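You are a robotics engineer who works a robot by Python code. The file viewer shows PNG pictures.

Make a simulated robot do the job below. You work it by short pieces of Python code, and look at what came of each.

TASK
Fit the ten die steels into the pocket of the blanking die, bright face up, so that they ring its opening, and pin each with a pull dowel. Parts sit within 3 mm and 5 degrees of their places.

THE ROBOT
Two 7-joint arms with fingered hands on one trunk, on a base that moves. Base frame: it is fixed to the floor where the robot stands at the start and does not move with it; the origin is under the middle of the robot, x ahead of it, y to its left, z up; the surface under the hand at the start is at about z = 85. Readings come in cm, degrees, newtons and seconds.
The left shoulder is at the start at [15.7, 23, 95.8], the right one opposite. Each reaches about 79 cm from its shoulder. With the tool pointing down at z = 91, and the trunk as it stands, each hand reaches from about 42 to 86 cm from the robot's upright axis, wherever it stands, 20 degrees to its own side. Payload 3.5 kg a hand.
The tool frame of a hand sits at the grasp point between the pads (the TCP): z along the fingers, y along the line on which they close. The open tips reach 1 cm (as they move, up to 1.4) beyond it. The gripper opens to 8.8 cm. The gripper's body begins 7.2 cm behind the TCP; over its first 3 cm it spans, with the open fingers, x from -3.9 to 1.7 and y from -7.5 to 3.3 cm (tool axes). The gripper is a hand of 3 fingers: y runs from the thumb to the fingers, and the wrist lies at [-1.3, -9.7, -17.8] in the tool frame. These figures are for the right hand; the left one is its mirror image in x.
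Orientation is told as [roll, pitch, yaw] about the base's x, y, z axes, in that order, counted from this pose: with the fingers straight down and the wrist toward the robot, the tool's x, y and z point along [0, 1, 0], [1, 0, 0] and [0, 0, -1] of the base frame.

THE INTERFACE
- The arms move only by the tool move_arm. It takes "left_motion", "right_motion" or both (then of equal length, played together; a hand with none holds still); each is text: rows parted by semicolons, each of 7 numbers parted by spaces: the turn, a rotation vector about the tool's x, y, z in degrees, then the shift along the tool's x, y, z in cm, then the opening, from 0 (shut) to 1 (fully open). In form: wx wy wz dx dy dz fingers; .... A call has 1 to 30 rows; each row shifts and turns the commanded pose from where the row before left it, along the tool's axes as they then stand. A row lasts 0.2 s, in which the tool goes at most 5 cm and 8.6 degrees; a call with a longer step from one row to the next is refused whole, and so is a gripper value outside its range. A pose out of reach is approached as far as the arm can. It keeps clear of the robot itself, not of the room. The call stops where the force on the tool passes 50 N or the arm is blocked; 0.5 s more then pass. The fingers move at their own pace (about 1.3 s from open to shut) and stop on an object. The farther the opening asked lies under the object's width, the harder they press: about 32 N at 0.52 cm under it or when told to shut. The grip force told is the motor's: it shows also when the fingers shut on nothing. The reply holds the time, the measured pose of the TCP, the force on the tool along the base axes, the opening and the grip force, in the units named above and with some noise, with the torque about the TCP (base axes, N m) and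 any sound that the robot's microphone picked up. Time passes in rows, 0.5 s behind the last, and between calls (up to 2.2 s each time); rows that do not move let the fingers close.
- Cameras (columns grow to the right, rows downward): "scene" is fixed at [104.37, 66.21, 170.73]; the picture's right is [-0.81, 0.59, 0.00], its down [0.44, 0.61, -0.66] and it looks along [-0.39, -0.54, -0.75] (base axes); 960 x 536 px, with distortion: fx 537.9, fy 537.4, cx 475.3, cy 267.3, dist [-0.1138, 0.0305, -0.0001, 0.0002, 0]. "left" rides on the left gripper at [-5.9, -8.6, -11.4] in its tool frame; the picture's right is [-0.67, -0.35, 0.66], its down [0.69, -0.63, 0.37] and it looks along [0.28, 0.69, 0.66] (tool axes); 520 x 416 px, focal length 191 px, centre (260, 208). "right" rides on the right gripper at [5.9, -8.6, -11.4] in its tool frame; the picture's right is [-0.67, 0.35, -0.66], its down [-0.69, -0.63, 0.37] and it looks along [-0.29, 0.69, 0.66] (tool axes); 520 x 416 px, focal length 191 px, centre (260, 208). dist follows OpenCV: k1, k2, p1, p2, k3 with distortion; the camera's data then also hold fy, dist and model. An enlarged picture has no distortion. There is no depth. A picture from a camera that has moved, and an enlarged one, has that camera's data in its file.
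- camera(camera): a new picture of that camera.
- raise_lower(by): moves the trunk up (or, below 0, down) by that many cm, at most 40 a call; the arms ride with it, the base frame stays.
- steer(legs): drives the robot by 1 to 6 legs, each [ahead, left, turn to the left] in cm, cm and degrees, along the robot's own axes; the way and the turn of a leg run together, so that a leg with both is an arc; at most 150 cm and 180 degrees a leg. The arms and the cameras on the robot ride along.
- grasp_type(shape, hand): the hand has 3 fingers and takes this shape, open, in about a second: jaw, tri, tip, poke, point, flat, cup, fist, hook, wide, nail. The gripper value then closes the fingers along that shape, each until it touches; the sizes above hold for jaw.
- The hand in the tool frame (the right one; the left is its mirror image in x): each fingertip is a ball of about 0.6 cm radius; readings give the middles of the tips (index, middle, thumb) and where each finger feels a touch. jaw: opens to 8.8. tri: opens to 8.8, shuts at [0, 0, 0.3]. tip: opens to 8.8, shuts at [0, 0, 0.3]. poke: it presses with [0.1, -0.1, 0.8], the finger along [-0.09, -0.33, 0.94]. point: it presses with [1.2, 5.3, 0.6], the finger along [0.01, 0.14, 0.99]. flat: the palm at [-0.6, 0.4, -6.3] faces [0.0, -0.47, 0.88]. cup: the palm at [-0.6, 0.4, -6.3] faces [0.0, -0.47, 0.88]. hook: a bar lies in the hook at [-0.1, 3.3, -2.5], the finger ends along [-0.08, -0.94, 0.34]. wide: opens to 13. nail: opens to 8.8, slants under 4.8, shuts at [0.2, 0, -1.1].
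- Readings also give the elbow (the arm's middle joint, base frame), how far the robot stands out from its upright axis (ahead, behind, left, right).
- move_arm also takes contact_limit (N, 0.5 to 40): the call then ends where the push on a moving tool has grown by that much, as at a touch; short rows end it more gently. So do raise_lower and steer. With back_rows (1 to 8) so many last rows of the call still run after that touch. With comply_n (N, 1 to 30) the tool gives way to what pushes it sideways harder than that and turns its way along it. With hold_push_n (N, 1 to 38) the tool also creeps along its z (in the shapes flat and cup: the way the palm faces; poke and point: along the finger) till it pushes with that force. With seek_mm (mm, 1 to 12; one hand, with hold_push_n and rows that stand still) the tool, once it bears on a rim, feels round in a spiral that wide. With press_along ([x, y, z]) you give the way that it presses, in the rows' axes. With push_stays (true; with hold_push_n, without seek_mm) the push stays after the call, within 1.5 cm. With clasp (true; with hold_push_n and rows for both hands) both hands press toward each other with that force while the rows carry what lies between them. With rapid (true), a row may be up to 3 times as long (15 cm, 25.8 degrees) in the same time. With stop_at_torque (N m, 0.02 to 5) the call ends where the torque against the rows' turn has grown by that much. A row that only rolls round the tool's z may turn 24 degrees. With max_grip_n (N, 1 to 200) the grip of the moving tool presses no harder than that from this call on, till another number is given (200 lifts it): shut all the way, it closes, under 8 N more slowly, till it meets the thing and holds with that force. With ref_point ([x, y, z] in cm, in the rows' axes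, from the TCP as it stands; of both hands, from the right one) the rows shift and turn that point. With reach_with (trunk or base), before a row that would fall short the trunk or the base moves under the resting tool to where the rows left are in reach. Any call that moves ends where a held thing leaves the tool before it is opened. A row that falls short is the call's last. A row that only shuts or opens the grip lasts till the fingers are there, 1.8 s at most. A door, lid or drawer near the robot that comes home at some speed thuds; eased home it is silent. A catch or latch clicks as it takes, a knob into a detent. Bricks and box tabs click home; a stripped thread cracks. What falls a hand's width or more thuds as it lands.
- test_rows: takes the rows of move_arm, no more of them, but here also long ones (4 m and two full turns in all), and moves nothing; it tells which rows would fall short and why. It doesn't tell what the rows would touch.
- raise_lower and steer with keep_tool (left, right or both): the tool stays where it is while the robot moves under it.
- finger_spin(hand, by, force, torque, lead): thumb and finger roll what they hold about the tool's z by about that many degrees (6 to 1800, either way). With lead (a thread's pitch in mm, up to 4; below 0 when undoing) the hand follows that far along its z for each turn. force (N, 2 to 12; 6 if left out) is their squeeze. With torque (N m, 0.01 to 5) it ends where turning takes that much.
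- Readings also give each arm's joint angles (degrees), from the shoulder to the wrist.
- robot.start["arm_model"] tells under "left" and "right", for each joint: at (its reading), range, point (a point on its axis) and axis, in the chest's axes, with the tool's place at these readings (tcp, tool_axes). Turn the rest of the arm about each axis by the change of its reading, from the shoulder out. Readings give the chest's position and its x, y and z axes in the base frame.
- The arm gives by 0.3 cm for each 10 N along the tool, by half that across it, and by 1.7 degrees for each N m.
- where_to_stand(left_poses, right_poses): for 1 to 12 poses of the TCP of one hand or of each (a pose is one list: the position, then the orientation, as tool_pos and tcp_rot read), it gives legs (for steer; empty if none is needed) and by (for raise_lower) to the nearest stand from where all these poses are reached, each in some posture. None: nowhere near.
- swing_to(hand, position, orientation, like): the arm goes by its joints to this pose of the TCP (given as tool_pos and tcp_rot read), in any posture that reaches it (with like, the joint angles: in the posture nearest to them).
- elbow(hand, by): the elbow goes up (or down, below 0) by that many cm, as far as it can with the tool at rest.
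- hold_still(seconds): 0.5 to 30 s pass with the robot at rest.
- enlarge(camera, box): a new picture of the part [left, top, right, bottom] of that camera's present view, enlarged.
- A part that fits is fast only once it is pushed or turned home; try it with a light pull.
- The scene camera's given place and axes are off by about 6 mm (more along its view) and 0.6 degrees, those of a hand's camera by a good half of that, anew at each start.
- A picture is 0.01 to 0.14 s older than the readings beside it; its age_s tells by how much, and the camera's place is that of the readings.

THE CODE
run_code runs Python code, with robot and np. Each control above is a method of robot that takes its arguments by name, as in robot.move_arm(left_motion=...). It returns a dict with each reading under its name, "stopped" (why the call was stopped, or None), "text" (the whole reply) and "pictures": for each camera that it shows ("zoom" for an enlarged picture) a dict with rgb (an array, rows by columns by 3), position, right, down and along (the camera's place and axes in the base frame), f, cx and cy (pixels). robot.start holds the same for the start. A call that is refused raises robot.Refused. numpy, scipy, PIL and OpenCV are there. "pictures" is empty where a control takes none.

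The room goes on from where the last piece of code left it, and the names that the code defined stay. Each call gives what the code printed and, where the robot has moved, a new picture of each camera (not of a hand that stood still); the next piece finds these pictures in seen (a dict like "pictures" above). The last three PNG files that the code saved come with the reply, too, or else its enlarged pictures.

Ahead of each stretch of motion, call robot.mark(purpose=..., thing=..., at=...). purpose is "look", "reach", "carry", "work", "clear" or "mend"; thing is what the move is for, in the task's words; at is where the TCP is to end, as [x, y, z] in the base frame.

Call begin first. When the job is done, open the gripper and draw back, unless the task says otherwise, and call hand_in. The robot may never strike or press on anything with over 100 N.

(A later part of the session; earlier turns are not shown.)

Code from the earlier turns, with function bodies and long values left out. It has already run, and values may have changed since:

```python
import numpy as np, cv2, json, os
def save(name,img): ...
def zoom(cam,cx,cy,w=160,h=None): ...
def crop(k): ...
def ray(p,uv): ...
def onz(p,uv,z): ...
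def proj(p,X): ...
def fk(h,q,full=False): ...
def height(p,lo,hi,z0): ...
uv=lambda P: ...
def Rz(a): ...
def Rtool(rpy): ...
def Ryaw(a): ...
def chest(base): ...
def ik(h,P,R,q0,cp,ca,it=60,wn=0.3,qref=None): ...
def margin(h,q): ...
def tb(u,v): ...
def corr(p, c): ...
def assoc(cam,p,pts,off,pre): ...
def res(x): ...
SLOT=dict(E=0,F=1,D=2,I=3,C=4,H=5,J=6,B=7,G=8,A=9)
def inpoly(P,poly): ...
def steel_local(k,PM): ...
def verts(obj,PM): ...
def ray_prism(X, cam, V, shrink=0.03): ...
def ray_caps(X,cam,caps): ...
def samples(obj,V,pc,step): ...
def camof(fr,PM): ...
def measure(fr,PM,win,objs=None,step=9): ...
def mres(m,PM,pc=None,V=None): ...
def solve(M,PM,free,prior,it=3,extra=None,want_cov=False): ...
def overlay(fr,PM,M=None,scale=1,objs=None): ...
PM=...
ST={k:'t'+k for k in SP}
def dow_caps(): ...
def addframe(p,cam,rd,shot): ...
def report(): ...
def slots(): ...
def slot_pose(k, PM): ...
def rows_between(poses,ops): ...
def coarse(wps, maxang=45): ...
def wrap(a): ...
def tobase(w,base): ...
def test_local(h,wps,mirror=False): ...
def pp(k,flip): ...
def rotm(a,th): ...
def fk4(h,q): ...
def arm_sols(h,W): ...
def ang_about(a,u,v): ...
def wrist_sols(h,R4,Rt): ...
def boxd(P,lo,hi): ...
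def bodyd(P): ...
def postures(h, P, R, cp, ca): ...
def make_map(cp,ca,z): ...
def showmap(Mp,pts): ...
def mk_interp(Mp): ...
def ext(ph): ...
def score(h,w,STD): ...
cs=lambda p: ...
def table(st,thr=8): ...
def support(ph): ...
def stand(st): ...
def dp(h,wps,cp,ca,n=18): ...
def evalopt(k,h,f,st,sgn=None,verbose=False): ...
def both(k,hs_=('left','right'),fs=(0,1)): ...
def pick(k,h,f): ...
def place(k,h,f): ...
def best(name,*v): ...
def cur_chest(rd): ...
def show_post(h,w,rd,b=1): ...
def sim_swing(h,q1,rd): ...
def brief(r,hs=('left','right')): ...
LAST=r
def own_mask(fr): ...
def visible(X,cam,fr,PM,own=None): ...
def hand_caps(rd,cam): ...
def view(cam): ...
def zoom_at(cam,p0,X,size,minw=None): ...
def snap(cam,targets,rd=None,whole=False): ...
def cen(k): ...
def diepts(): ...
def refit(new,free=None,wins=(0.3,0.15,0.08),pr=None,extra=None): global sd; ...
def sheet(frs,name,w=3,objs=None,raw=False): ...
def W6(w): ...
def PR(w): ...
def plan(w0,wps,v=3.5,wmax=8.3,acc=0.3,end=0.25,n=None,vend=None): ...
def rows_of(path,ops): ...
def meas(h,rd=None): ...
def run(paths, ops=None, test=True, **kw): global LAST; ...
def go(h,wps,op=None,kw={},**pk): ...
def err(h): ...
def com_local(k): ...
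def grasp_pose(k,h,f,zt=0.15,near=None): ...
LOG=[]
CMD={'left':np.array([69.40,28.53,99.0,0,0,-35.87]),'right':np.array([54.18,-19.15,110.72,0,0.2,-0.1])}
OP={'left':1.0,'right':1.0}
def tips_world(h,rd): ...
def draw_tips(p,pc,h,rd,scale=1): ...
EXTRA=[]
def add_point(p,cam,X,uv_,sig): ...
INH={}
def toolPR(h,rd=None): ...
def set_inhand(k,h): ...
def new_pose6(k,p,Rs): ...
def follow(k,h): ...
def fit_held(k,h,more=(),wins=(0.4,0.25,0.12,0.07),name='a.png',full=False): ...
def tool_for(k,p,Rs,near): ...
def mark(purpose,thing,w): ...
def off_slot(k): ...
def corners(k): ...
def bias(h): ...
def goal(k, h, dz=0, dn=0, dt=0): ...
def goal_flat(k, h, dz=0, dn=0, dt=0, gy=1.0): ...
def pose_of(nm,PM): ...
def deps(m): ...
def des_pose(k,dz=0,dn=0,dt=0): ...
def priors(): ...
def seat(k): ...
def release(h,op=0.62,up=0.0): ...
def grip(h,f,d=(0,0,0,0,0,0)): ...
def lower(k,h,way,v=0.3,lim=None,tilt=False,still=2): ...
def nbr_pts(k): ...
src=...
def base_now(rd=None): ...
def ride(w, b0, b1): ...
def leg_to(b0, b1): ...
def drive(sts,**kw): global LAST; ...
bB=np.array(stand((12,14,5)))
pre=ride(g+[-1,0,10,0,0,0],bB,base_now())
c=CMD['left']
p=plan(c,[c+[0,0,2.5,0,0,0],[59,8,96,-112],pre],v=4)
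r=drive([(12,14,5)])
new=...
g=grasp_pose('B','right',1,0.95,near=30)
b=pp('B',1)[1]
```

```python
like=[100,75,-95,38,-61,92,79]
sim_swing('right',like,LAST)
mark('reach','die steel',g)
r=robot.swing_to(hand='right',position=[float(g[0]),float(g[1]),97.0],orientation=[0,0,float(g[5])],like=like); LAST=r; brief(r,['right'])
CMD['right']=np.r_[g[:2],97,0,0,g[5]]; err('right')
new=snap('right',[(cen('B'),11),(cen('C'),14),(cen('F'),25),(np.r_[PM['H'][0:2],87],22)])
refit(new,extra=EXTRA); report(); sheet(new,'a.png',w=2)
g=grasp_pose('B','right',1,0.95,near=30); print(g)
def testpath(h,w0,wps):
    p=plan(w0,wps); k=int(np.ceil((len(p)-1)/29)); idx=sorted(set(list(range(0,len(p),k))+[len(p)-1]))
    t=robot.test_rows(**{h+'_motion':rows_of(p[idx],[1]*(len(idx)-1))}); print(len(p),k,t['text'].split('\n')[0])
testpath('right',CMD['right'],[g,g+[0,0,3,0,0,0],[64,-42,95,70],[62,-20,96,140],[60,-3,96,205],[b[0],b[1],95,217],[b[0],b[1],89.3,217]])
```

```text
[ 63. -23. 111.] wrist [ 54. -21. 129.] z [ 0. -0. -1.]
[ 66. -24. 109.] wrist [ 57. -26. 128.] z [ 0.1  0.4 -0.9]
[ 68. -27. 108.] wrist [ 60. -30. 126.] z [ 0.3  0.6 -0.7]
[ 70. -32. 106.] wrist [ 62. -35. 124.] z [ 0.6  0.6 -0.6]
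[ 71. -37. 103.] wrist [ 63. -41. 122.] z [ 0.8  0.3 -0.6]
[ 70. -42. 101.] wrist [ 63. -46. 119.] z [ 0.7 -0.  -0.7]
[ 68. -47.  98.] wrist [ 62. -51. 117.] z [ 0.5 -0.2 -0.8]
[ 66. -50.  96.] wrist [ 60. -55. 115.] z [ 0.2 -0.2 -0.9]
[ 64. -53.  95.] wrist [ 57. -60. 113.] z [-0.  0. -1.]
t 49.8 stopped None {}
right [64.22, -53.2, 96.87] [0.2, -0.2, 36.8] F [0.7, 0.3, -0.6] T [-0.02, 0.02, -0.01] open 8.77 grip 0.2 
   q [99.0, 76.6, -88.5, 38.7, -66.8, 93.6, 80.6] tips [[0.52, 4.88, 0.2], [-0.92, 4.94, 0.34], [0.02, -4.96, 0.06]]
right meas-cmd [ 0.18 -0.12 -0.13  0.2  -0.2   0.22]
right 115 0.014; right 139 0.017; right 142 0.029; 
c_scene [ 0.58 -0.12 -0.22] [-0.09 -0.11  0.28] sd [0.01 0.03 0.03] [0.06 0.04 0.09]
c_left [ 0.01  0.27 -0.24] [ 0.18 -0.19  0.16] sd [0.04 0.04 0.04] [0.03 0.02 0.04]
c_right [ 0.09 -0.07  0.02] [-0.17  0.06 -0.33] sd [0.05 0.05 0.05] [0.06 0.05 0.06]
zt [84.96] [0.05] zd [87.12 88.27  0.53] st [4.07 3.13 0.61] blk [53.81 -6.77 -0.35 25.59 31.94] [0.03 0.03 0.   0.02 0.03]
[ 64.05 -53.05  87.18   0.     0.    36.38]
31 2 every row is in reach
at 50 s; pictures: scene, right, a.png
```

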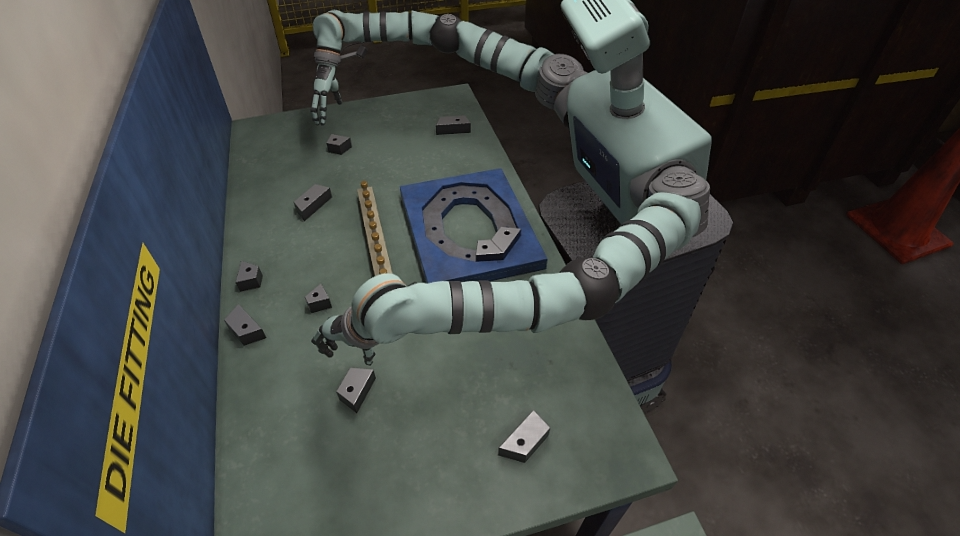

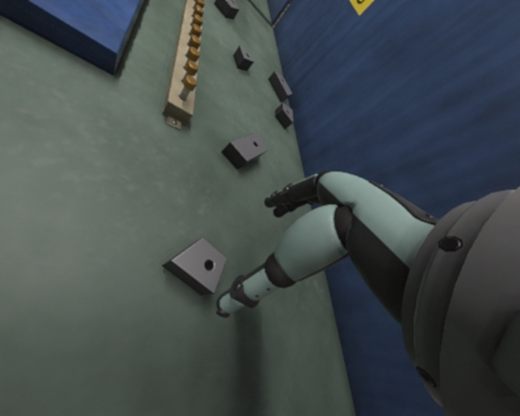

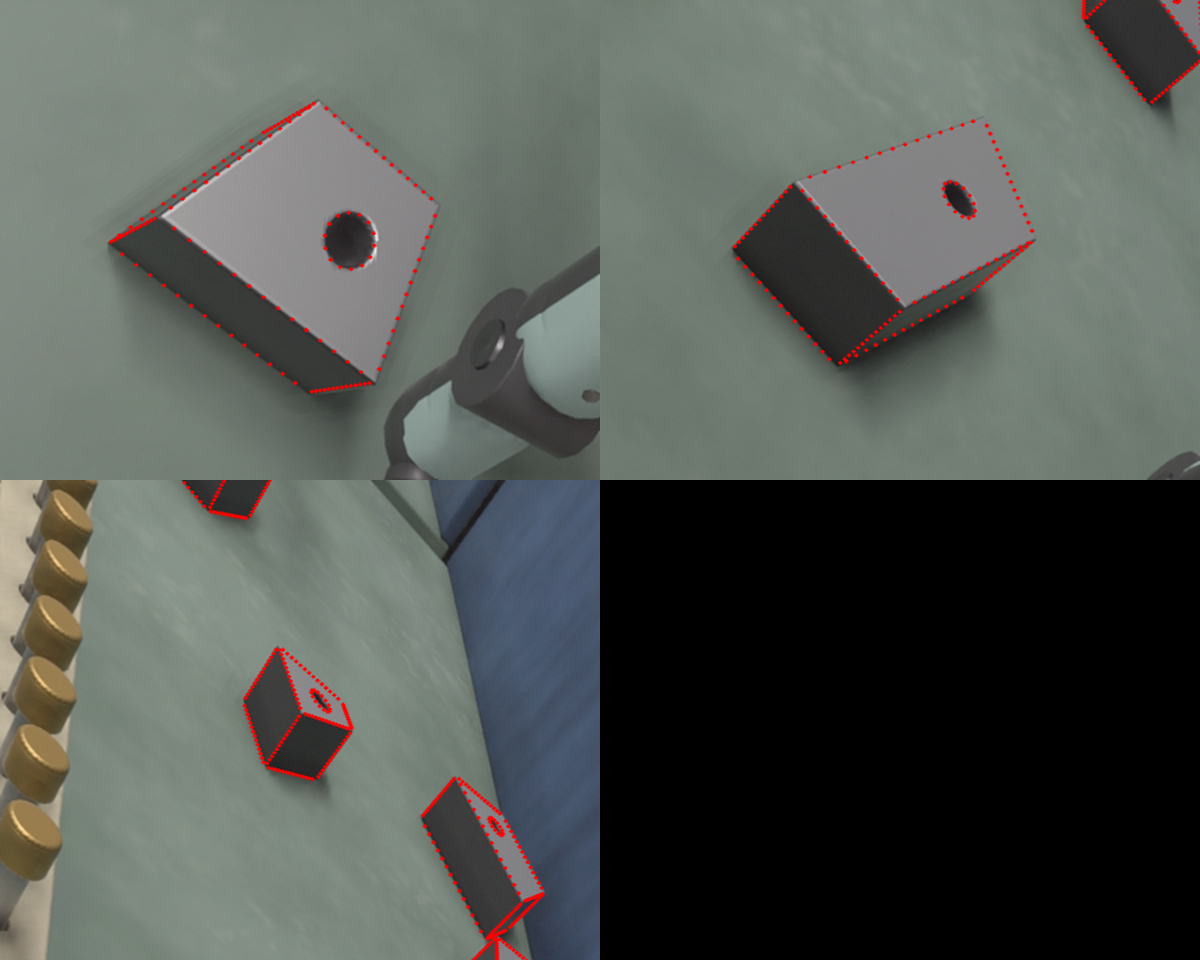

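```python
def descend_grip(k,h,g,force,corr_=0.7,op=0.62):
    b=bias(h)*corr_; b[3:5]=0; gg=g-b
    p=plan(CMD[h],[gg+[0,0,3.5,0,0,0],gg],v=2.5); n=len(p)-1; p=np.vstack([p,p[-1:],p[-1:]])
    r=run({h:p},{h:[op]*(n+1)+[0]},max_grip_n=force); brief(r,[h]); print('off grasp',meas(h)-g)
    set_inhand(k,h); return fit_held(k,h)
new=descend_grip('B','right',g,20)
```

```text
t 54.0 stopped None {}
right [64.0, -52.97, 87.04] [0.0, -0.1, 36.2] F [-0.1, -0.2, -3.6] T [-0.02, 0.02, 0.02] open 3.33 grip 20.5 
   q [87.7, 76.5, -88.8, 45.5, -55.9, 78.2, 81.8] tips [[0.48, 2.34, 0.36], [-0.94, 2.28, 0.36], [-0.04, -2.49, 0.28]]
   left_mean force [-0.02, 0.09, 0.03]
   right_mean force [0.12, 0.11, -0.48]
   right_touch [[0.49, 2.1, 0.34], [-0.91, 1.99, 0.38], [-0.04, -2.11, 0.2]]
   right joints allow a turn about the tool's z of [40.0, -10.0]
off grasp [-0.05  0.08 -0.14  0.   -0.1  -0.18]
right 63 0.008; scene 67 0.009; 
right 67 0.008; scene 67 0.010; 
pB10 [ 64.17 -53.09  88.16] [ -0.21  -0.4  126.81] sd [0.02 0.05 0.04] [0.46 0.32 0.29] shot [-0.01  0.03 -0.01] [0.07 0.03 0.02]
 in hand [-0.2   0.07 -1.12] moved [ 0.2   0.07 -0.04] [-0.2   0.4  -0.43]
at 54 s; pictures: scene, right, a.png
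```

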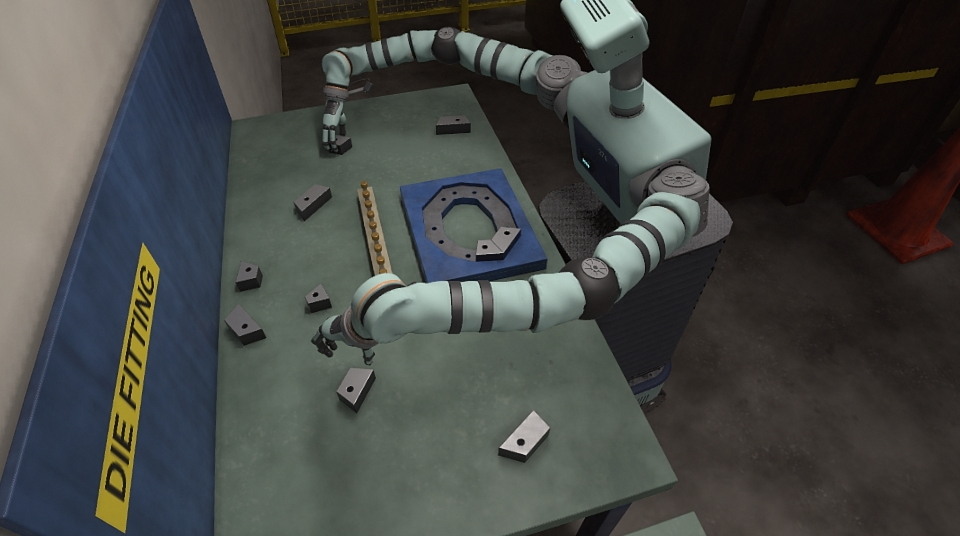

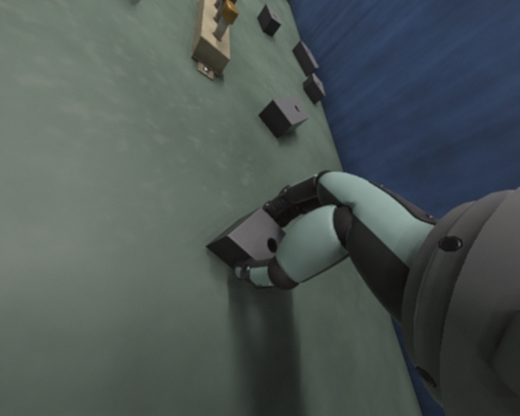

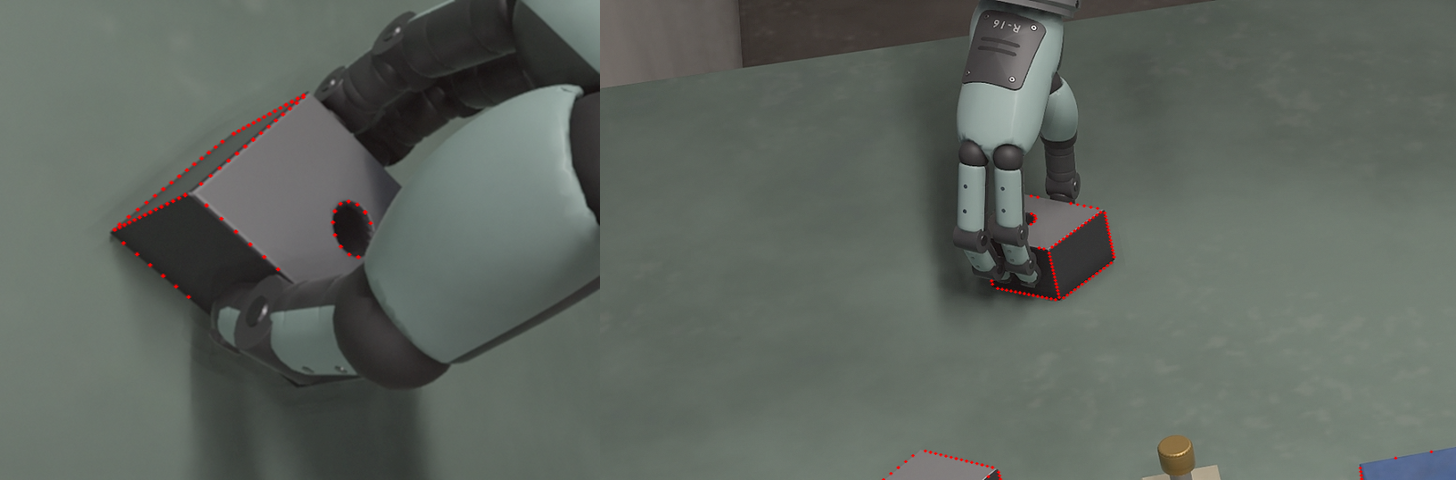

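```python
def hover(k,near,dz=2.0,dn=0,dt=0):
    tg=tool_for(k,*des_pose(k,dz,dn,dt),near); tg[3:5]=0; mark('carry','die steel',tg-[0,0,dz,0,0,0]); return tg
def check_held(k,h,full=False):
    new=fit_held(k,h,more=nbr_pts(k),wins=(0.6,0.4,0.25,0.12,0.07),full=full); off_slot(k); corners(k); sheet(new,'a.png',w=2); return new
tg=hover('B',217,2.0,0,0.6); print(tg)
c=CMD['right']
p=plan(c,[c+[0,0,2.5,0,0,1],[63,-44,94.5,70],[60.5,-22,96,140],tg+[0,-1,4,0,0,-6],tg+[0,0,1.5,0,0,0],tg],v=3.3,wmax=8.2,acc=0.2); print(len(p))
r=run({'right':p},{'right':0}); brief(r,['right']); err('right')
new=check_held('B','right',True); report()
```

```text
[ 60.52   0.37  91.19   0.     0.   216.64]
28
t 59.7 stopped None {}
right [60.66, 0.61, 91.67] [-0.1, 0.3, -143.5] F [0.7, -0.4, 3.8] T [0.1, -0.1, -0.02] open 3.26 grip 20.2 
   q [127.1, 14.4, -103.8, 67.4, -95.0, 133.7, -31.9] tips [[0.59, 2.36, 0.27], [-0.9, 2.27, 0.21], [0.05, -2.42, 0.26]]
   right_touch [[0.65, 2.0, 0.25], [-0.91, 2.02, 0.32], [0.09, -2.21, 0.35]]
   right joints allow a turn about the tool's z of [150.0, -190.0]
right meas-cmd [ 0.14  0.24  0.48 -0.1   0.3  -0.14]
right 83 0.011; right 36 0.014; right 186 0.013; scene 218 0.017; 
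right 86 0.011; right 41 0.010; right 187 0.012; scene 222 0.015; 
right 85 0.011; right 39 0.009; right 185 0.012; scene 221 0.013; 
pB11 [60.31  0.67 92.62] [  5.34  -0.49 -54.77] sd [0.03 0.02 0.04] [0.84 0.34 0.32] shot [ 0.06 -0.01  0.01] [ 0.01 -0.04  0.05]
 in hand [-0.25  0.24 -0.95] moved [-0.05  0.17  0.18] [5.15 0.23 1.83]
B off its place (t,n,z) [0.43 0.07 2.29] turn [ 5.33 -0.58 -2.02]
bottom corners off (t,n,z)
 [[0.54 0.44 2.47]
 [0.53 0.24 2.52]
 [0.39 0.3  2.13]
 [0.4  0.44 2.1 ]]
c_scene [ 0.57 -0.13 -0.23] [-0.08 -0.1   0.31] sd [0.01 0.03 0.03] [0.06 0.04 0.08]
c_left [ 0.01  0.26 -0.25] [ 0.18 -0.19  0.16] sd [0.04 0.03 0.04] [0.03 0.02 0.04]
c_right [ 0.11 -0.07  0.01] [-0.15  0.03 -0.29] sd [0.04 0.04 0.05] [0.05 0.04 0.05]
zt [84.97] [0.05] zd [87.12 88.28  0.53] st [4.07 3.13 0.61] blk [53.82 -6.76 -0.35 25.58 31.93] [0.02 0.02 0.   0.02 0.03]
at 60 s; pictures: scene, right, a.png
```

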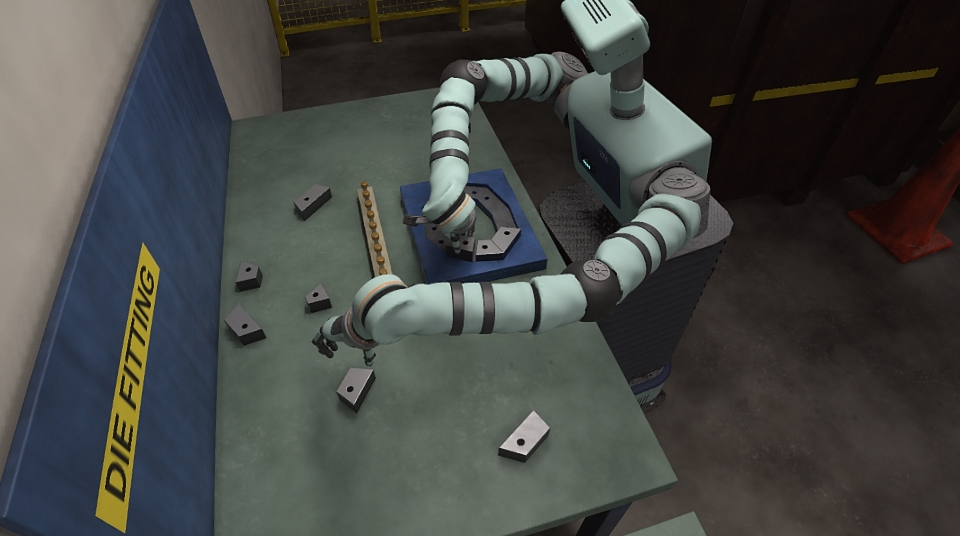

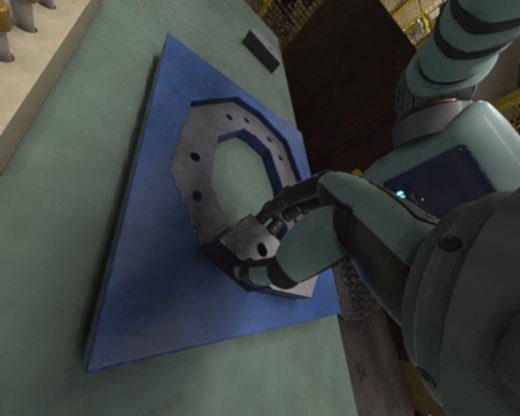

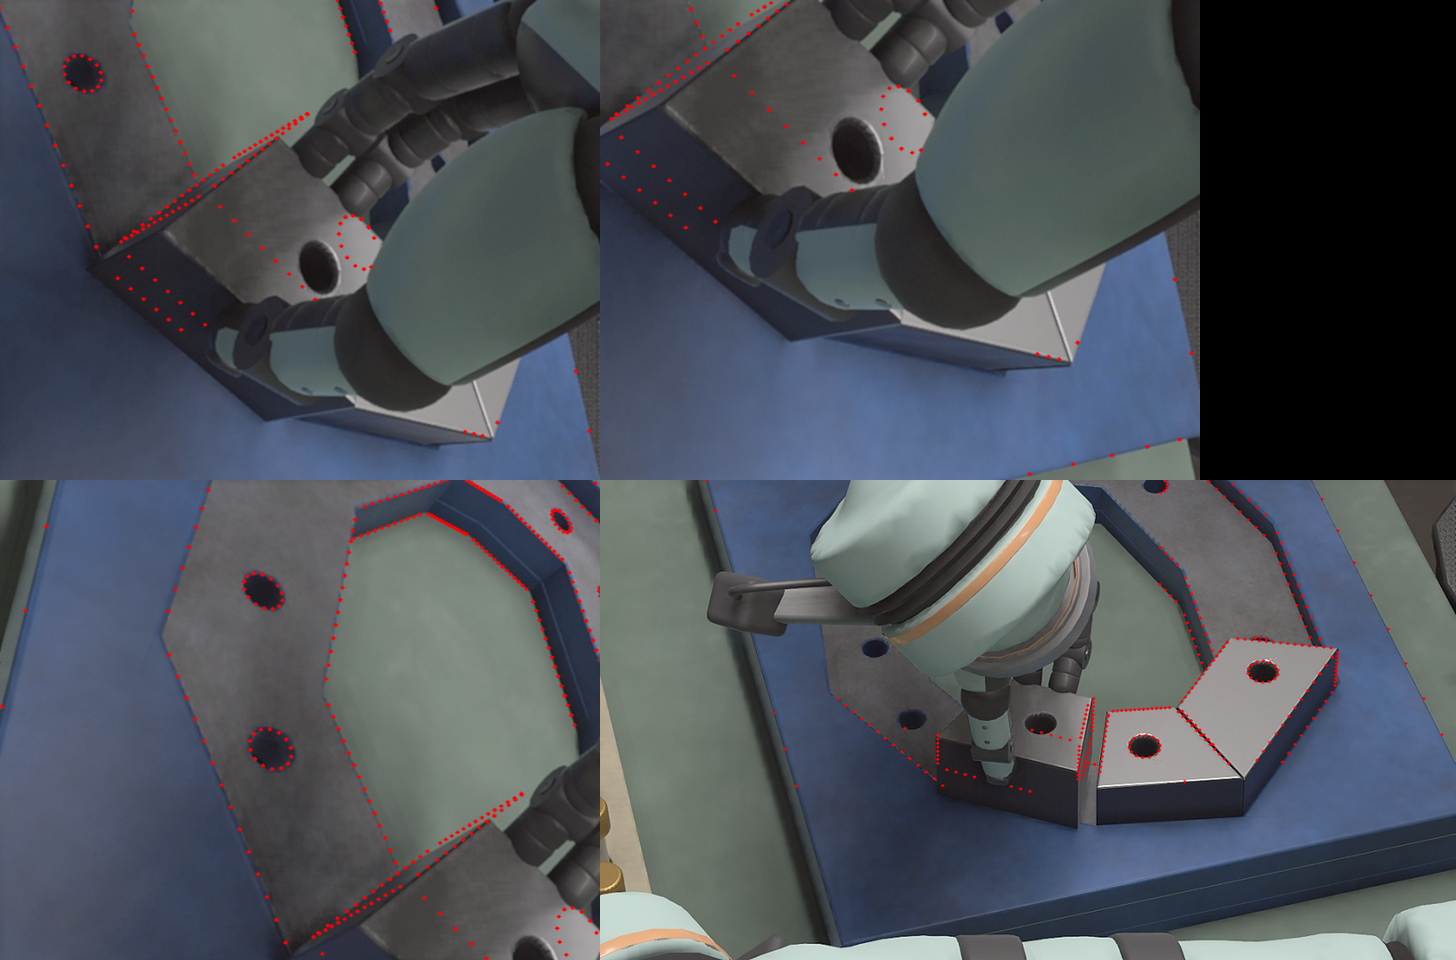

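```python
nm=ST['B']; best_=None
def multi_fit(k,frs,starts,wins=(0.4,0.25,0.12,0.07)):
    nm=ST[k]; res=[]
    for x in starts:
        PM[nm]=np.array(x,float)
        for win in wins:
            M=sum([measure(fr,PM,win,objs=[nm]) for fr in frs],[]); solve(M,PM,[nm],{nm:(np.array(x,float),[.6]*3+[.12]*3)},it=2)
        r_=np.concatenate([mres(m,PM)/m['sc'] for m in M]); res.append(((np.abs(r_)<0.035).sum(),PM[nm].copy()))
    res.sort(key=lambda a:-a[0]); PM[nm]=res[0][1]; print([a[0] for a in res]); return res
pd,Rd=des_pose('B',0,0.3,0.5)
multi_fit('B',new,[np.r_[pd+[0,0,dz]+Rd@[0,dn,0],0,0,np.arctan2(Rd[1,0],Rd[0,0])] for dz in (0.7,1.0,1.3) for dn in (-0.3,0,0.3)])
refit(new,wins=(0.12,0.07),extra=EXTRA); off_slot('B'); corners('B'); set_inhand('B','right'); print(INH['B'][0]); sheet(new,'a.png',w=2)
V=pose_of(nm,PM); print('tips in steel frame',(tips_world('right',LAST)-V[0])@V[1])
print(LOG[-1])
```

```text
[np.int64(216), np.int64(215), np.int64(214), np.int64(214), np.int64(214), np.int64(214), np.int64(214), np.int64(136), np.int64(110)]
right 136 0.009; right 82 0.006; right 215 0.011; scene 243 0.013; 
B off its place (t,n,z) [0.43 0.45 1.17] turn [ 2.37 -0.15 -1.33]
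bottom corners off (t,n,z)
 [[0.49 0.64 1.25]
 [0.48 0.51 1.26]
 [0.39 0.54 1.09]
 [0.39 0.63 1.08]]
[-0.26 -0.14  0.17]
tips in steel frame [[ 0.88 -2.5  -0.01]
 [-0.61 -2.42  0.05]
 [ 0.29  2.28 -0.17]]
time: 59.7
left_tool_pos: [93.14, 15.89, 97.14]
left_tcp_rot: [-0.1, -0.1, -54.7]
left_ft_force: [-1.6, 0.7, -0.1]
left_wrist_torque: [-0.04, -0.01, 0.02]
left_opening: 5.37
left_grip_force: 0.0
left_shape: jaw
left_fingertips: [[-0.55, 3.32, 0.43], [0.89, 3.3, 0.43], [0.01, -3.32, 0.27]]
left_joint angles: [99.8, 53.7, -68.0, 45.4, -94.1, 76.9, 129.2]
left_elbow: [61.61, 35.75, 111.17]
right_tool_pos: [60.66, 0.61, 91.67]
right_tcp_rot: [-0.1, 0.3, -143.5]
right_ft_force: [0.7, -0.4, 3.8]
right_wrist_torque: [0.1, -0.1, -0.02]
right_opening: 3.26
right_grip_force: 20.2
right_shape: jaw
right_fingertips: [[0.59, 2.36, 0.27], [-0.9, 2.27, 0.21], [0.05, -2.42, 0.26]]
right_touch: [[0.65, 2.0, 0.25], [-0.91, 2.02, 0.32], [0.09, -2.21, 0.35]]
right_joint angles: [127.1, 14.4, -103.8, 67.4, -95.0, 133.7, -31.9]
right_elbow: [49.25, -13.4, 117.74]
right joints allow a turn about the tool's z of: [150.0, -190.0]
trunk travel left (down, up): [-15.1, 30.3]
robot x, y, heading: [16.43, 9.25, -14.5]
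stands out: [78.2, 24.8, 42.8, 30.4]
chest position: [20.94, 8.17, 106.76]
chest axes: [[0.9381, -0.2453, -0.2446], [0.2527, 0.9675, -0.0011], [0.237, -0.0608, 0.9696]]
at 60 s; pictures: a.png
```

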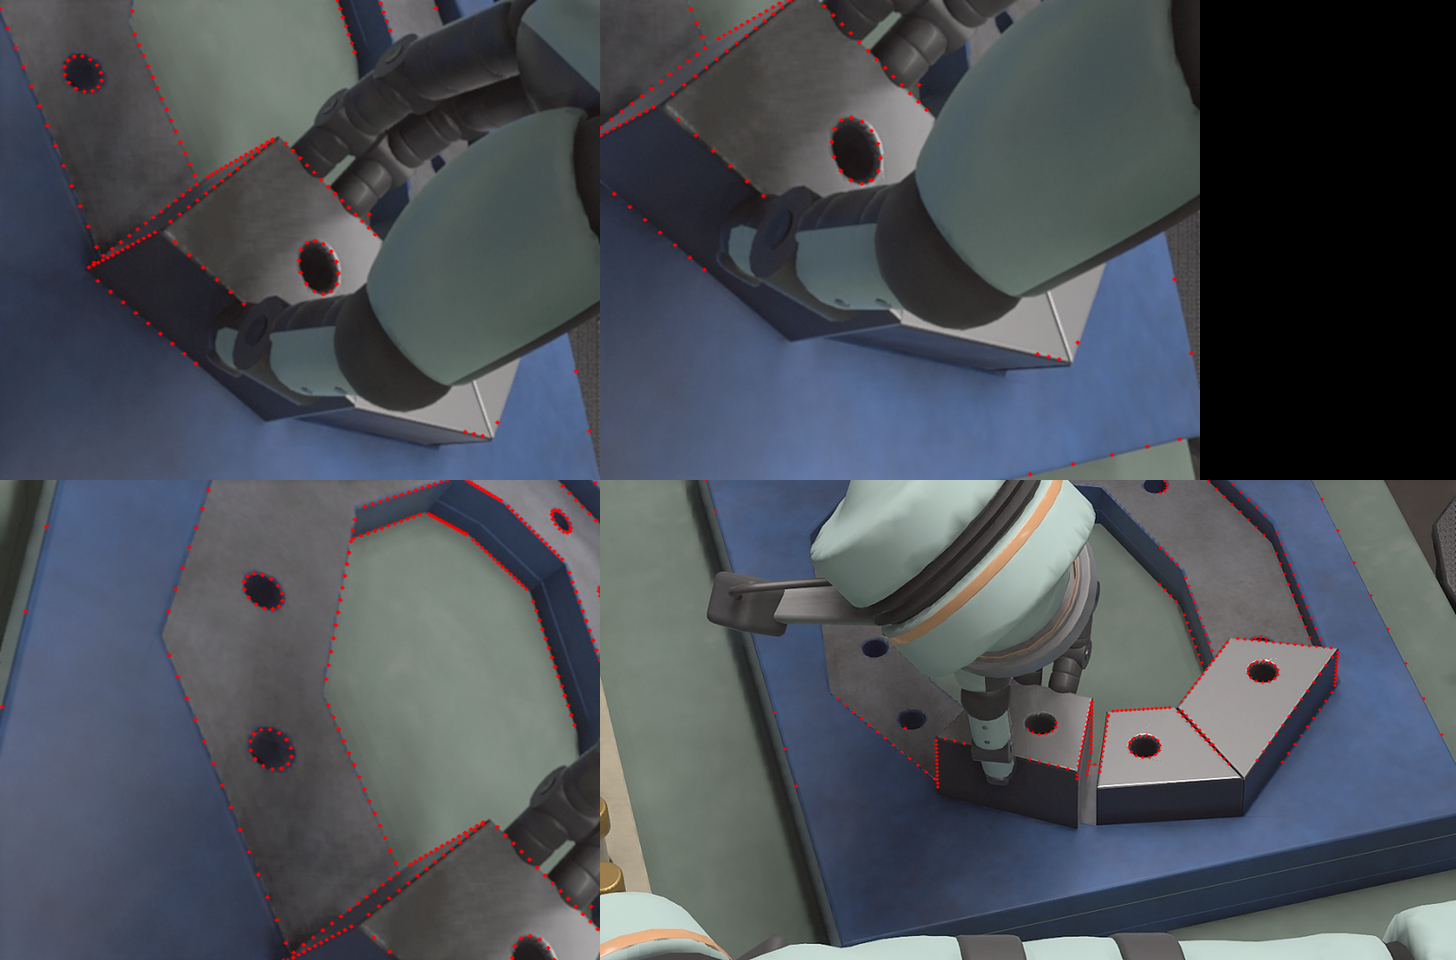

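```python
pd,Rd=des_pose('B'); c=CMD['right']
def rel(c,Rd,t,n,z,a=0): return c+np.r_[Rd@[t,n,z],0,0,a]
p=np.array([c,rel(c,Rd,0,-0.03,0.35),rel(c,Rd,-0.08,-0.22,0.55,0.4),rel(c,Rd,-0.2,-0.48,0.55,0.9),rel(c,Rd,-0.28,-0.66,0.5,1.3),rel(c,Rd,-0.3,-0.68,0.25,1.3),rel(c,Rd,-0.33,-0.62,-0.1,1.3),rel(c,Rd,-0.37,-0.53,-0.45,1.3),rel(c,Rd,-0.42,-0.47,-0.72,1.3),rel(c,Rd,-0.43,-0.45,-0.85,1.3)])
p=np.vstack([p,p[-1:],p[-1:]])
r=run({'right':p}); brief(r,['right']); err('right')
new=check_held('B','right')
```

```text
t 62.0 stopped None {}
right [60.09, 0.67, 90.51] [0.1, -0.3, -142.2] F [0.8, -2.2, -0.8] T [0.02, 0.09, -0.03] open 3.26 grip 19.5 
   q [126.2, 14.3, -103.5, 69.4, -95.2, 132.2, -30.0] tips [[0.59, 2.36, 0.27], [-0.9, 2.27, 0.21], [0.04, -2.5, 0.33]]
   left_mean force [-0.5, 0.12, -0.32]
   right_mean force [1.28, -2.25, -0.57]
   right_touch [[0.54, 1.94, 0.31], [-0.91, 1.97, 0.34], [0.03, -2.14, 0.3]]
   right joints allow a turn about the tool's z of [150.0, -190.0]
right meas-cmd [ 0.19  0.23  0.17  0.1  -0.3  -0.14]
right 117 0.012; right 95 0.011; right 217 0.016; scene 188 0.013; 
right 118 0.012; right 93 0.011; right 217 0.015; scene 188 0.013; 
pB12 [59.93  0.94 90.33] [  0.59  -0.3  -51.59] sd [0.02 0.01 0.03] [0.35 0.25 0.21] shot [ 0.1  -0.05  0.04] [-0.14 -0.07  0.03]
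 in hand [-0.32 -0.04  0.18] moved [-0.05  0.1   0.  ] [-1.18 -0.02 -1.17]
B off its place (t,n,z) [-0.02 -0.08  0.  ] turn [ 0.59 -0.29  1.15]
bottom corners off (t,n,z)
 [[-0.04 -0.1   0.01]
 [-0.04  0.02  0.04]
 [ 0.04 -0.   -0.01]
 [ 0.04 -0.08 -0.03]]
at 62 s; pictures: scene, right, a.png
```

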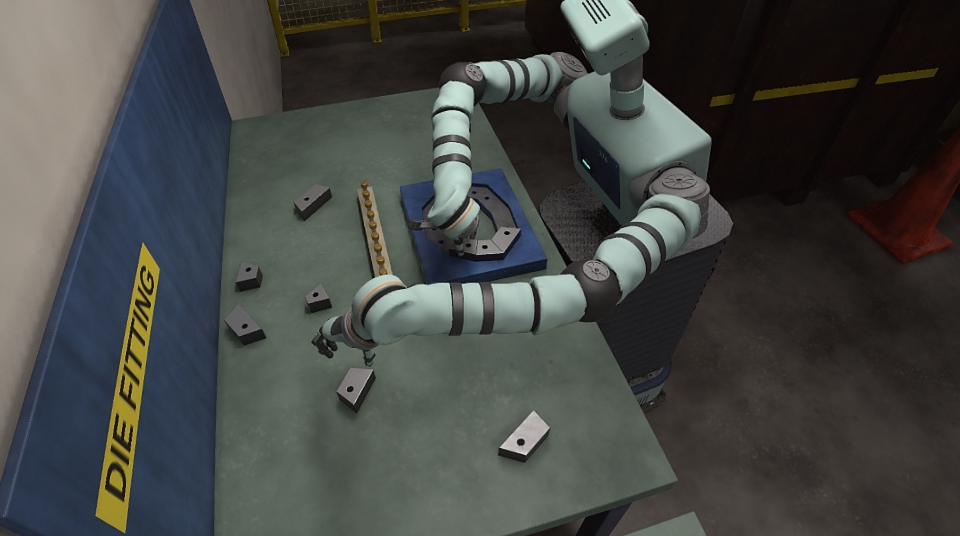

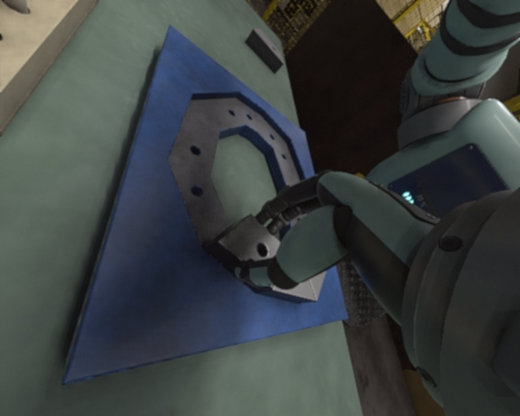

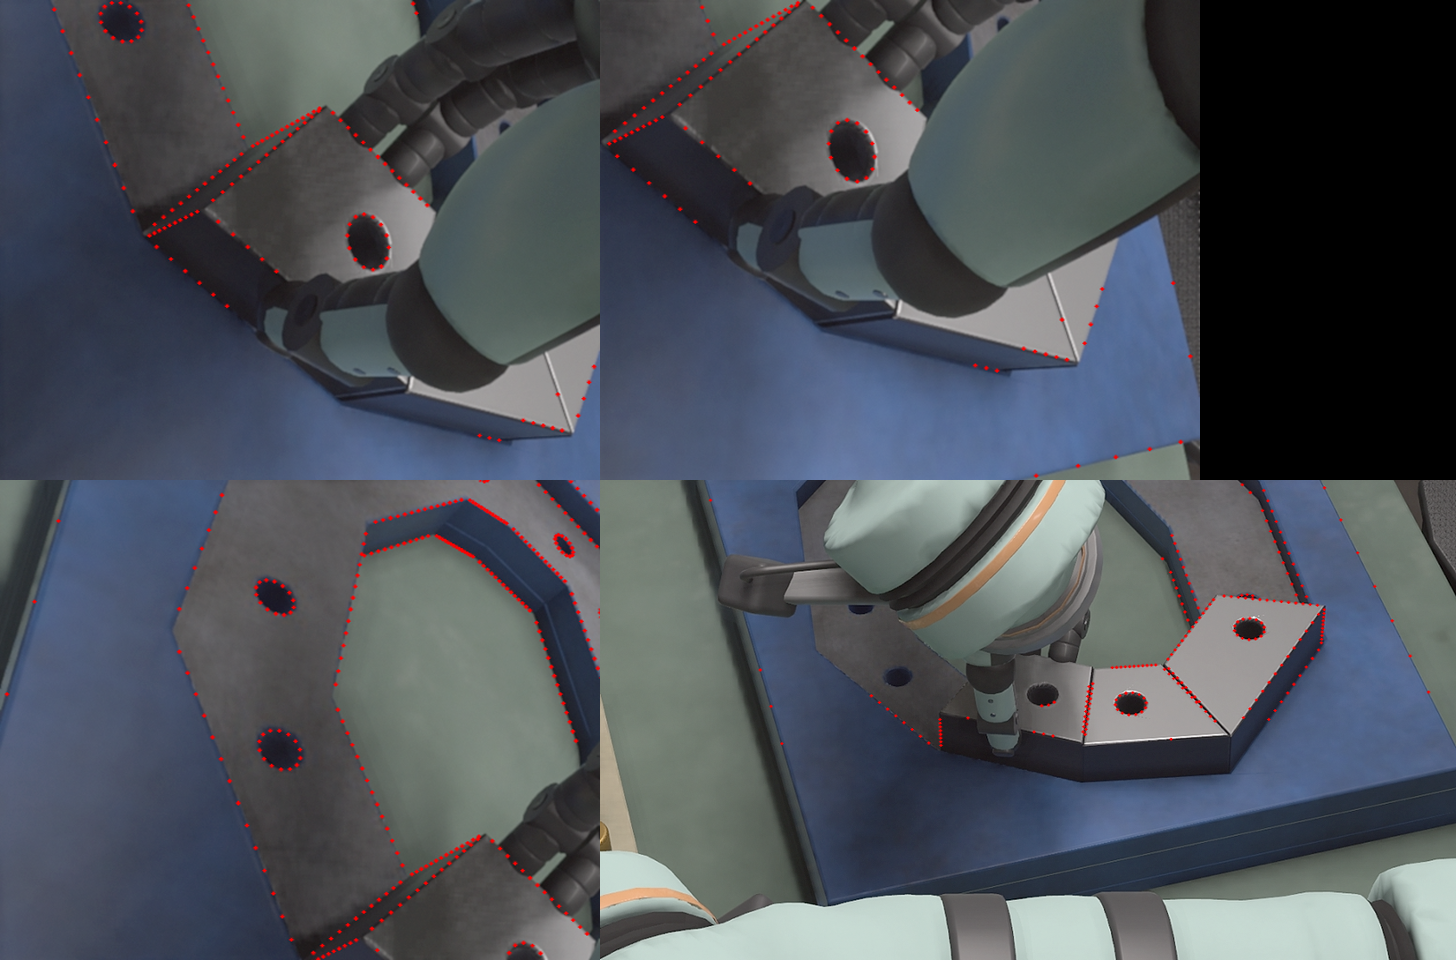

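```python
c=CMD['right']; c1=rel(c,Rd,0.0,0.06,0,-1.0)
r=run({'right':np.array([c,c1,c1])},test=False)
r=release('right',0.6); seat('B')
gC=grasp_pose('C','right',1,1.25,near=290); gG=grasp_pose('G','left',1,1.25,near=-55); print(gC,gG,CMD['left'],bias('left'))
c=CMD['right']
pr_=plan(c,[c+[0,0,2.5,0,0,0],[62,-8,97,228],[70,-25,98,265],gC+[0,0,10,0,0,0]],v=3.5)
b=bias('left')*0.7; b[3:5]=0; gg=gG-b
pl=plan(CMD['left'],[gg+[0,0,3.5,0,0,0],gg],v=1.2); print(len(pr_),len(pl))
mark('reach','die steel',gG)
r=run({'left':pl,'right':pr_},{'right':[0.6]*5+[0.62]}); brief(r); print(meas('left')-gG)
new=snap('scene',[(cen('B'),9)])+snap('right',[(cen('C'),14),(cen('F'),14)])+snap('left',[(cen('G'),12)]); refit(new,extra=EXTRA); [off_slot(k) for k in 'BJH']; sheet(new,'a.png',w=2)
```

```text
[ 79.66 -35.71  86.88   0.     0.   294.03] [ 93.82  15.23  86.88   0.     0.   -55.1 ] [ 93.2   16.07  97.19   0.     0.   -54.63] [-0.12 -0.04 -0.11 -0.2  -0.1  -0.07]
17 13
t 69.2 stopped None {}
left [93.62, 15.11, 86.82] [-0.1, 0.0, -55.2] F [-0.3, 0.5, 0.5] T [-0.01, 0.05, 0.0] open 5.37 grip 0.1 
   q [90.0, 48.9, -66.2, 43.4, -92.3, 66.6, 128.3] tips [[-0.55, 3.32, 0.43], [0.89, 3.3, 0.43], [0.01, -3.32, 0.27]]
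right [79.75, -35.73, 96.79] [-0.1, -0.1, -66.0] F [0.3, 0.0, 0.4] T [0.01, -0.02, 0.0] open 5.34 grip 0.0 
   q [122.5, 43.9, -118.3, 52.7, -111.7, 84.9, -120.4] tips [[0.51, 3.29, 0.3], [-0.91, 3.39, 0.29], [0.0, -3.5, 0.21]]
   left joints allow a turn about the tool's z of [10.0, -20.0]
   right joints allow a turn about the tool's z of [20.0, -50.0]
[-0.2  -0.12 -0.06 -0.1   0.   -0.1 ]
scene 430 0.011; right 81 0.007; left 57 0.017; 
B off its place (t,n,z) [-0.05 -0.03  0.  ] turn [0. 0. 1.]
J off its place (t,n,z) [-0.   -0.01  0.  ] turn [0.   0.   0.51]
H off its place (t,n,z) [-0.    0.01  0.  ] turn [ 0.    0.   -0.09]
at 69 s; pictures: scene, right, left, a.png
```

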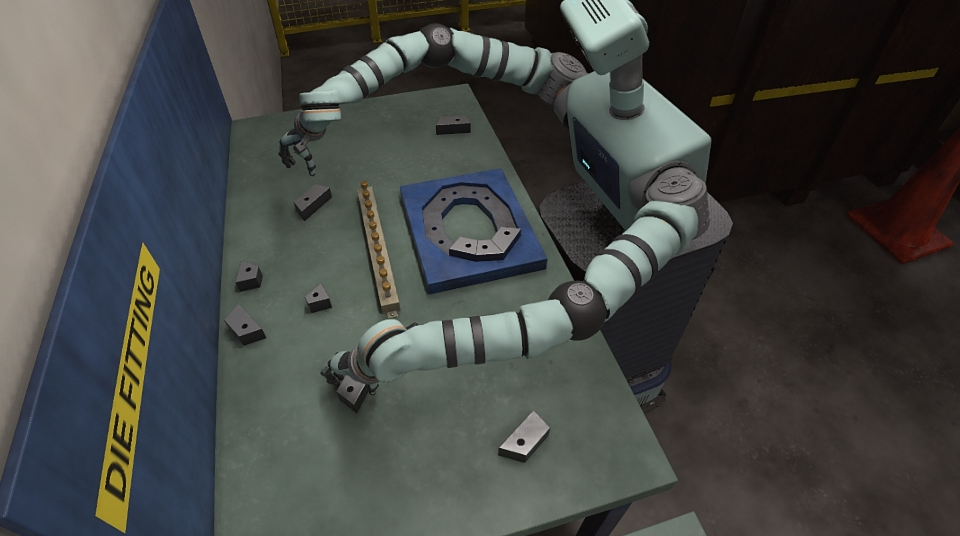

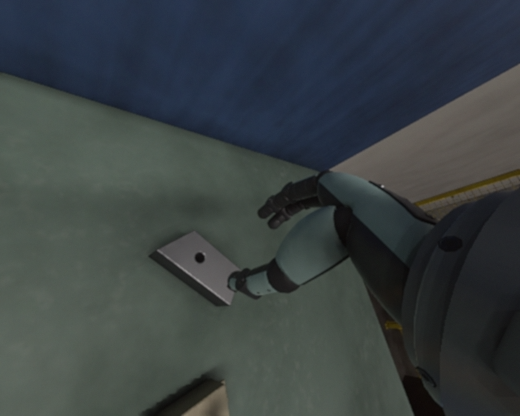

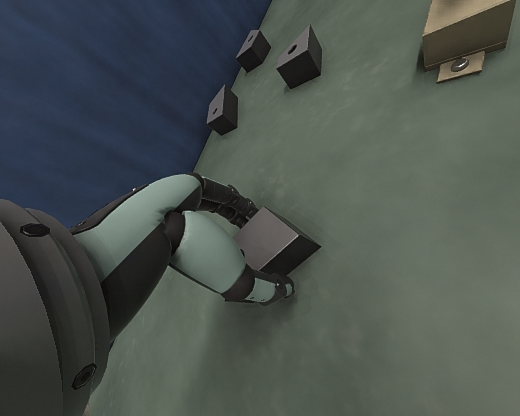

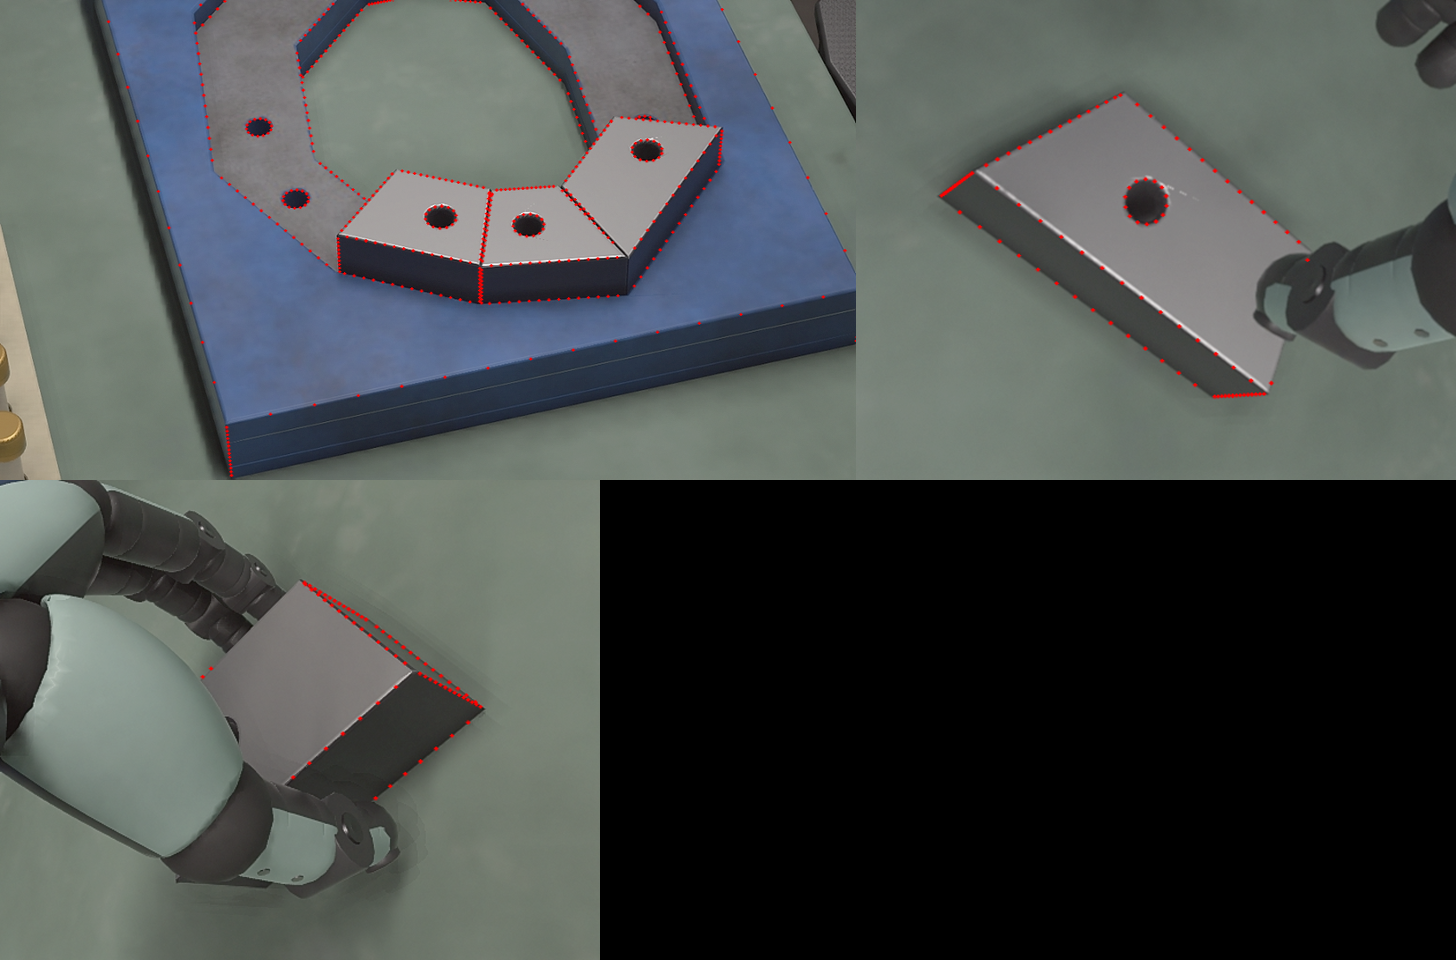

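```python
def grip(h,f,d=(0,0,0,0,0,0),still=2):
    c=CMD[h]; c1=c+d; mv=bool(np.any(d))
    return run({h:np.array([c]+[c1]*(1+mv+still))},{h:([OP[h]] if mv else [])+[0]},test=False,max_grip_n=f)
r=grip('left',24,np.array([0.17,0.1,0.03,0,0,0])); brief(r,['left'])
set_inhand('G','left'); new=fit_held('G','left')
tg=hover('G',-173,2.2,0,0.6); c=CMD['left']
r=go('left',[c+[0,0,2,0,0,0],c+[-1.5,-0.3,6,0,0,-3]],v=1.5); brief(r,['left'])
new=fit_held('G','left',wins=(0.6,0.4,0.25,0.12,0.07))
```

```text
t 71.0 stopped None {}
left [93.78, 14.93, 86.87] [-0.1, 0.0, -55.2] F [0.1, -0.4, 0.1] T [0.0, 0.0, 0.01] open 3.2 grip 24.1 
   q [90.2, 48.5, -66.1, 42.2, -92.1, 66.9, 127.4] tips [[-0.6, 2.25, 0.3], [1.01, 2.24, 0.3], [-0.01, -2.49, 0.18]]
   left_mean force [-0.16, -0.82, 0.12]
   left_touch [[-0.7, 1.87, 0.24], [1.01, 1.81, 0.34], [0.0, -2.18, 0.24]]
   right_mean force [0.23, -0.04, 0.14]
   left joints allow a turn about the tool's z of [0.0, -20.0]
left 61 0.016; scene 58 0.011; 
left 65 0.015; scene 59 0.010; 
pG14 [93.97 15.29 88.13] [ 0.2  -0.43 35.37] sd [0.01 0.04 0.07] [0.43 0.31 0.25] shot [-0.02 -0.01  0.  ] [-0.01  0.05  0.02]
 in hand [ 0.36 -0.19 -1.26] moved [-0.01  0.04  0.01] [ 0.2   0.43 -0.49]
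t 72.6 stopped None {}
left [92.59, 14.7, 93.1] [-0.5, -0.1, -58.0] F [0.3, 0.4, -7.0] T [-0.03, 0.03, 0.01] open 3.1 grip 24.2 
   q [95.4, 53.0, -67.0, 48.2, -92.7, 73.2, 128.2] tips [[-0.6, 2.25, 0.3], [1.05, 2.24, 0.36], [0.0, -2.66, 0.43]]
   left_touch [[-0.56, 1.94, 0.31], [0.95, 1.88, 0.43], [-0.04, -2.22, 0.37]]
   left joints allow a turn about the tool's z of [10.0, -20.0]
left 68 0.012; scene 61 0.015; 
left 68 0.012; scene 61 0.014; 
pG15 [92.73 15.11 94.33] [-0.67  2.91 32.  ] sd [0.01 0.05 0.07] [0.42 0.3  0.23] shot [-0.01 -0.    0.01] [ 0.02  0.03 -0.02]
 in hand [ 0.33 -0.27 -1.23] moved [-0.03 -0.09  0.02] [-0.78 -2.93  0.55]
at 73 s; pictures: scene, left, a.png
```

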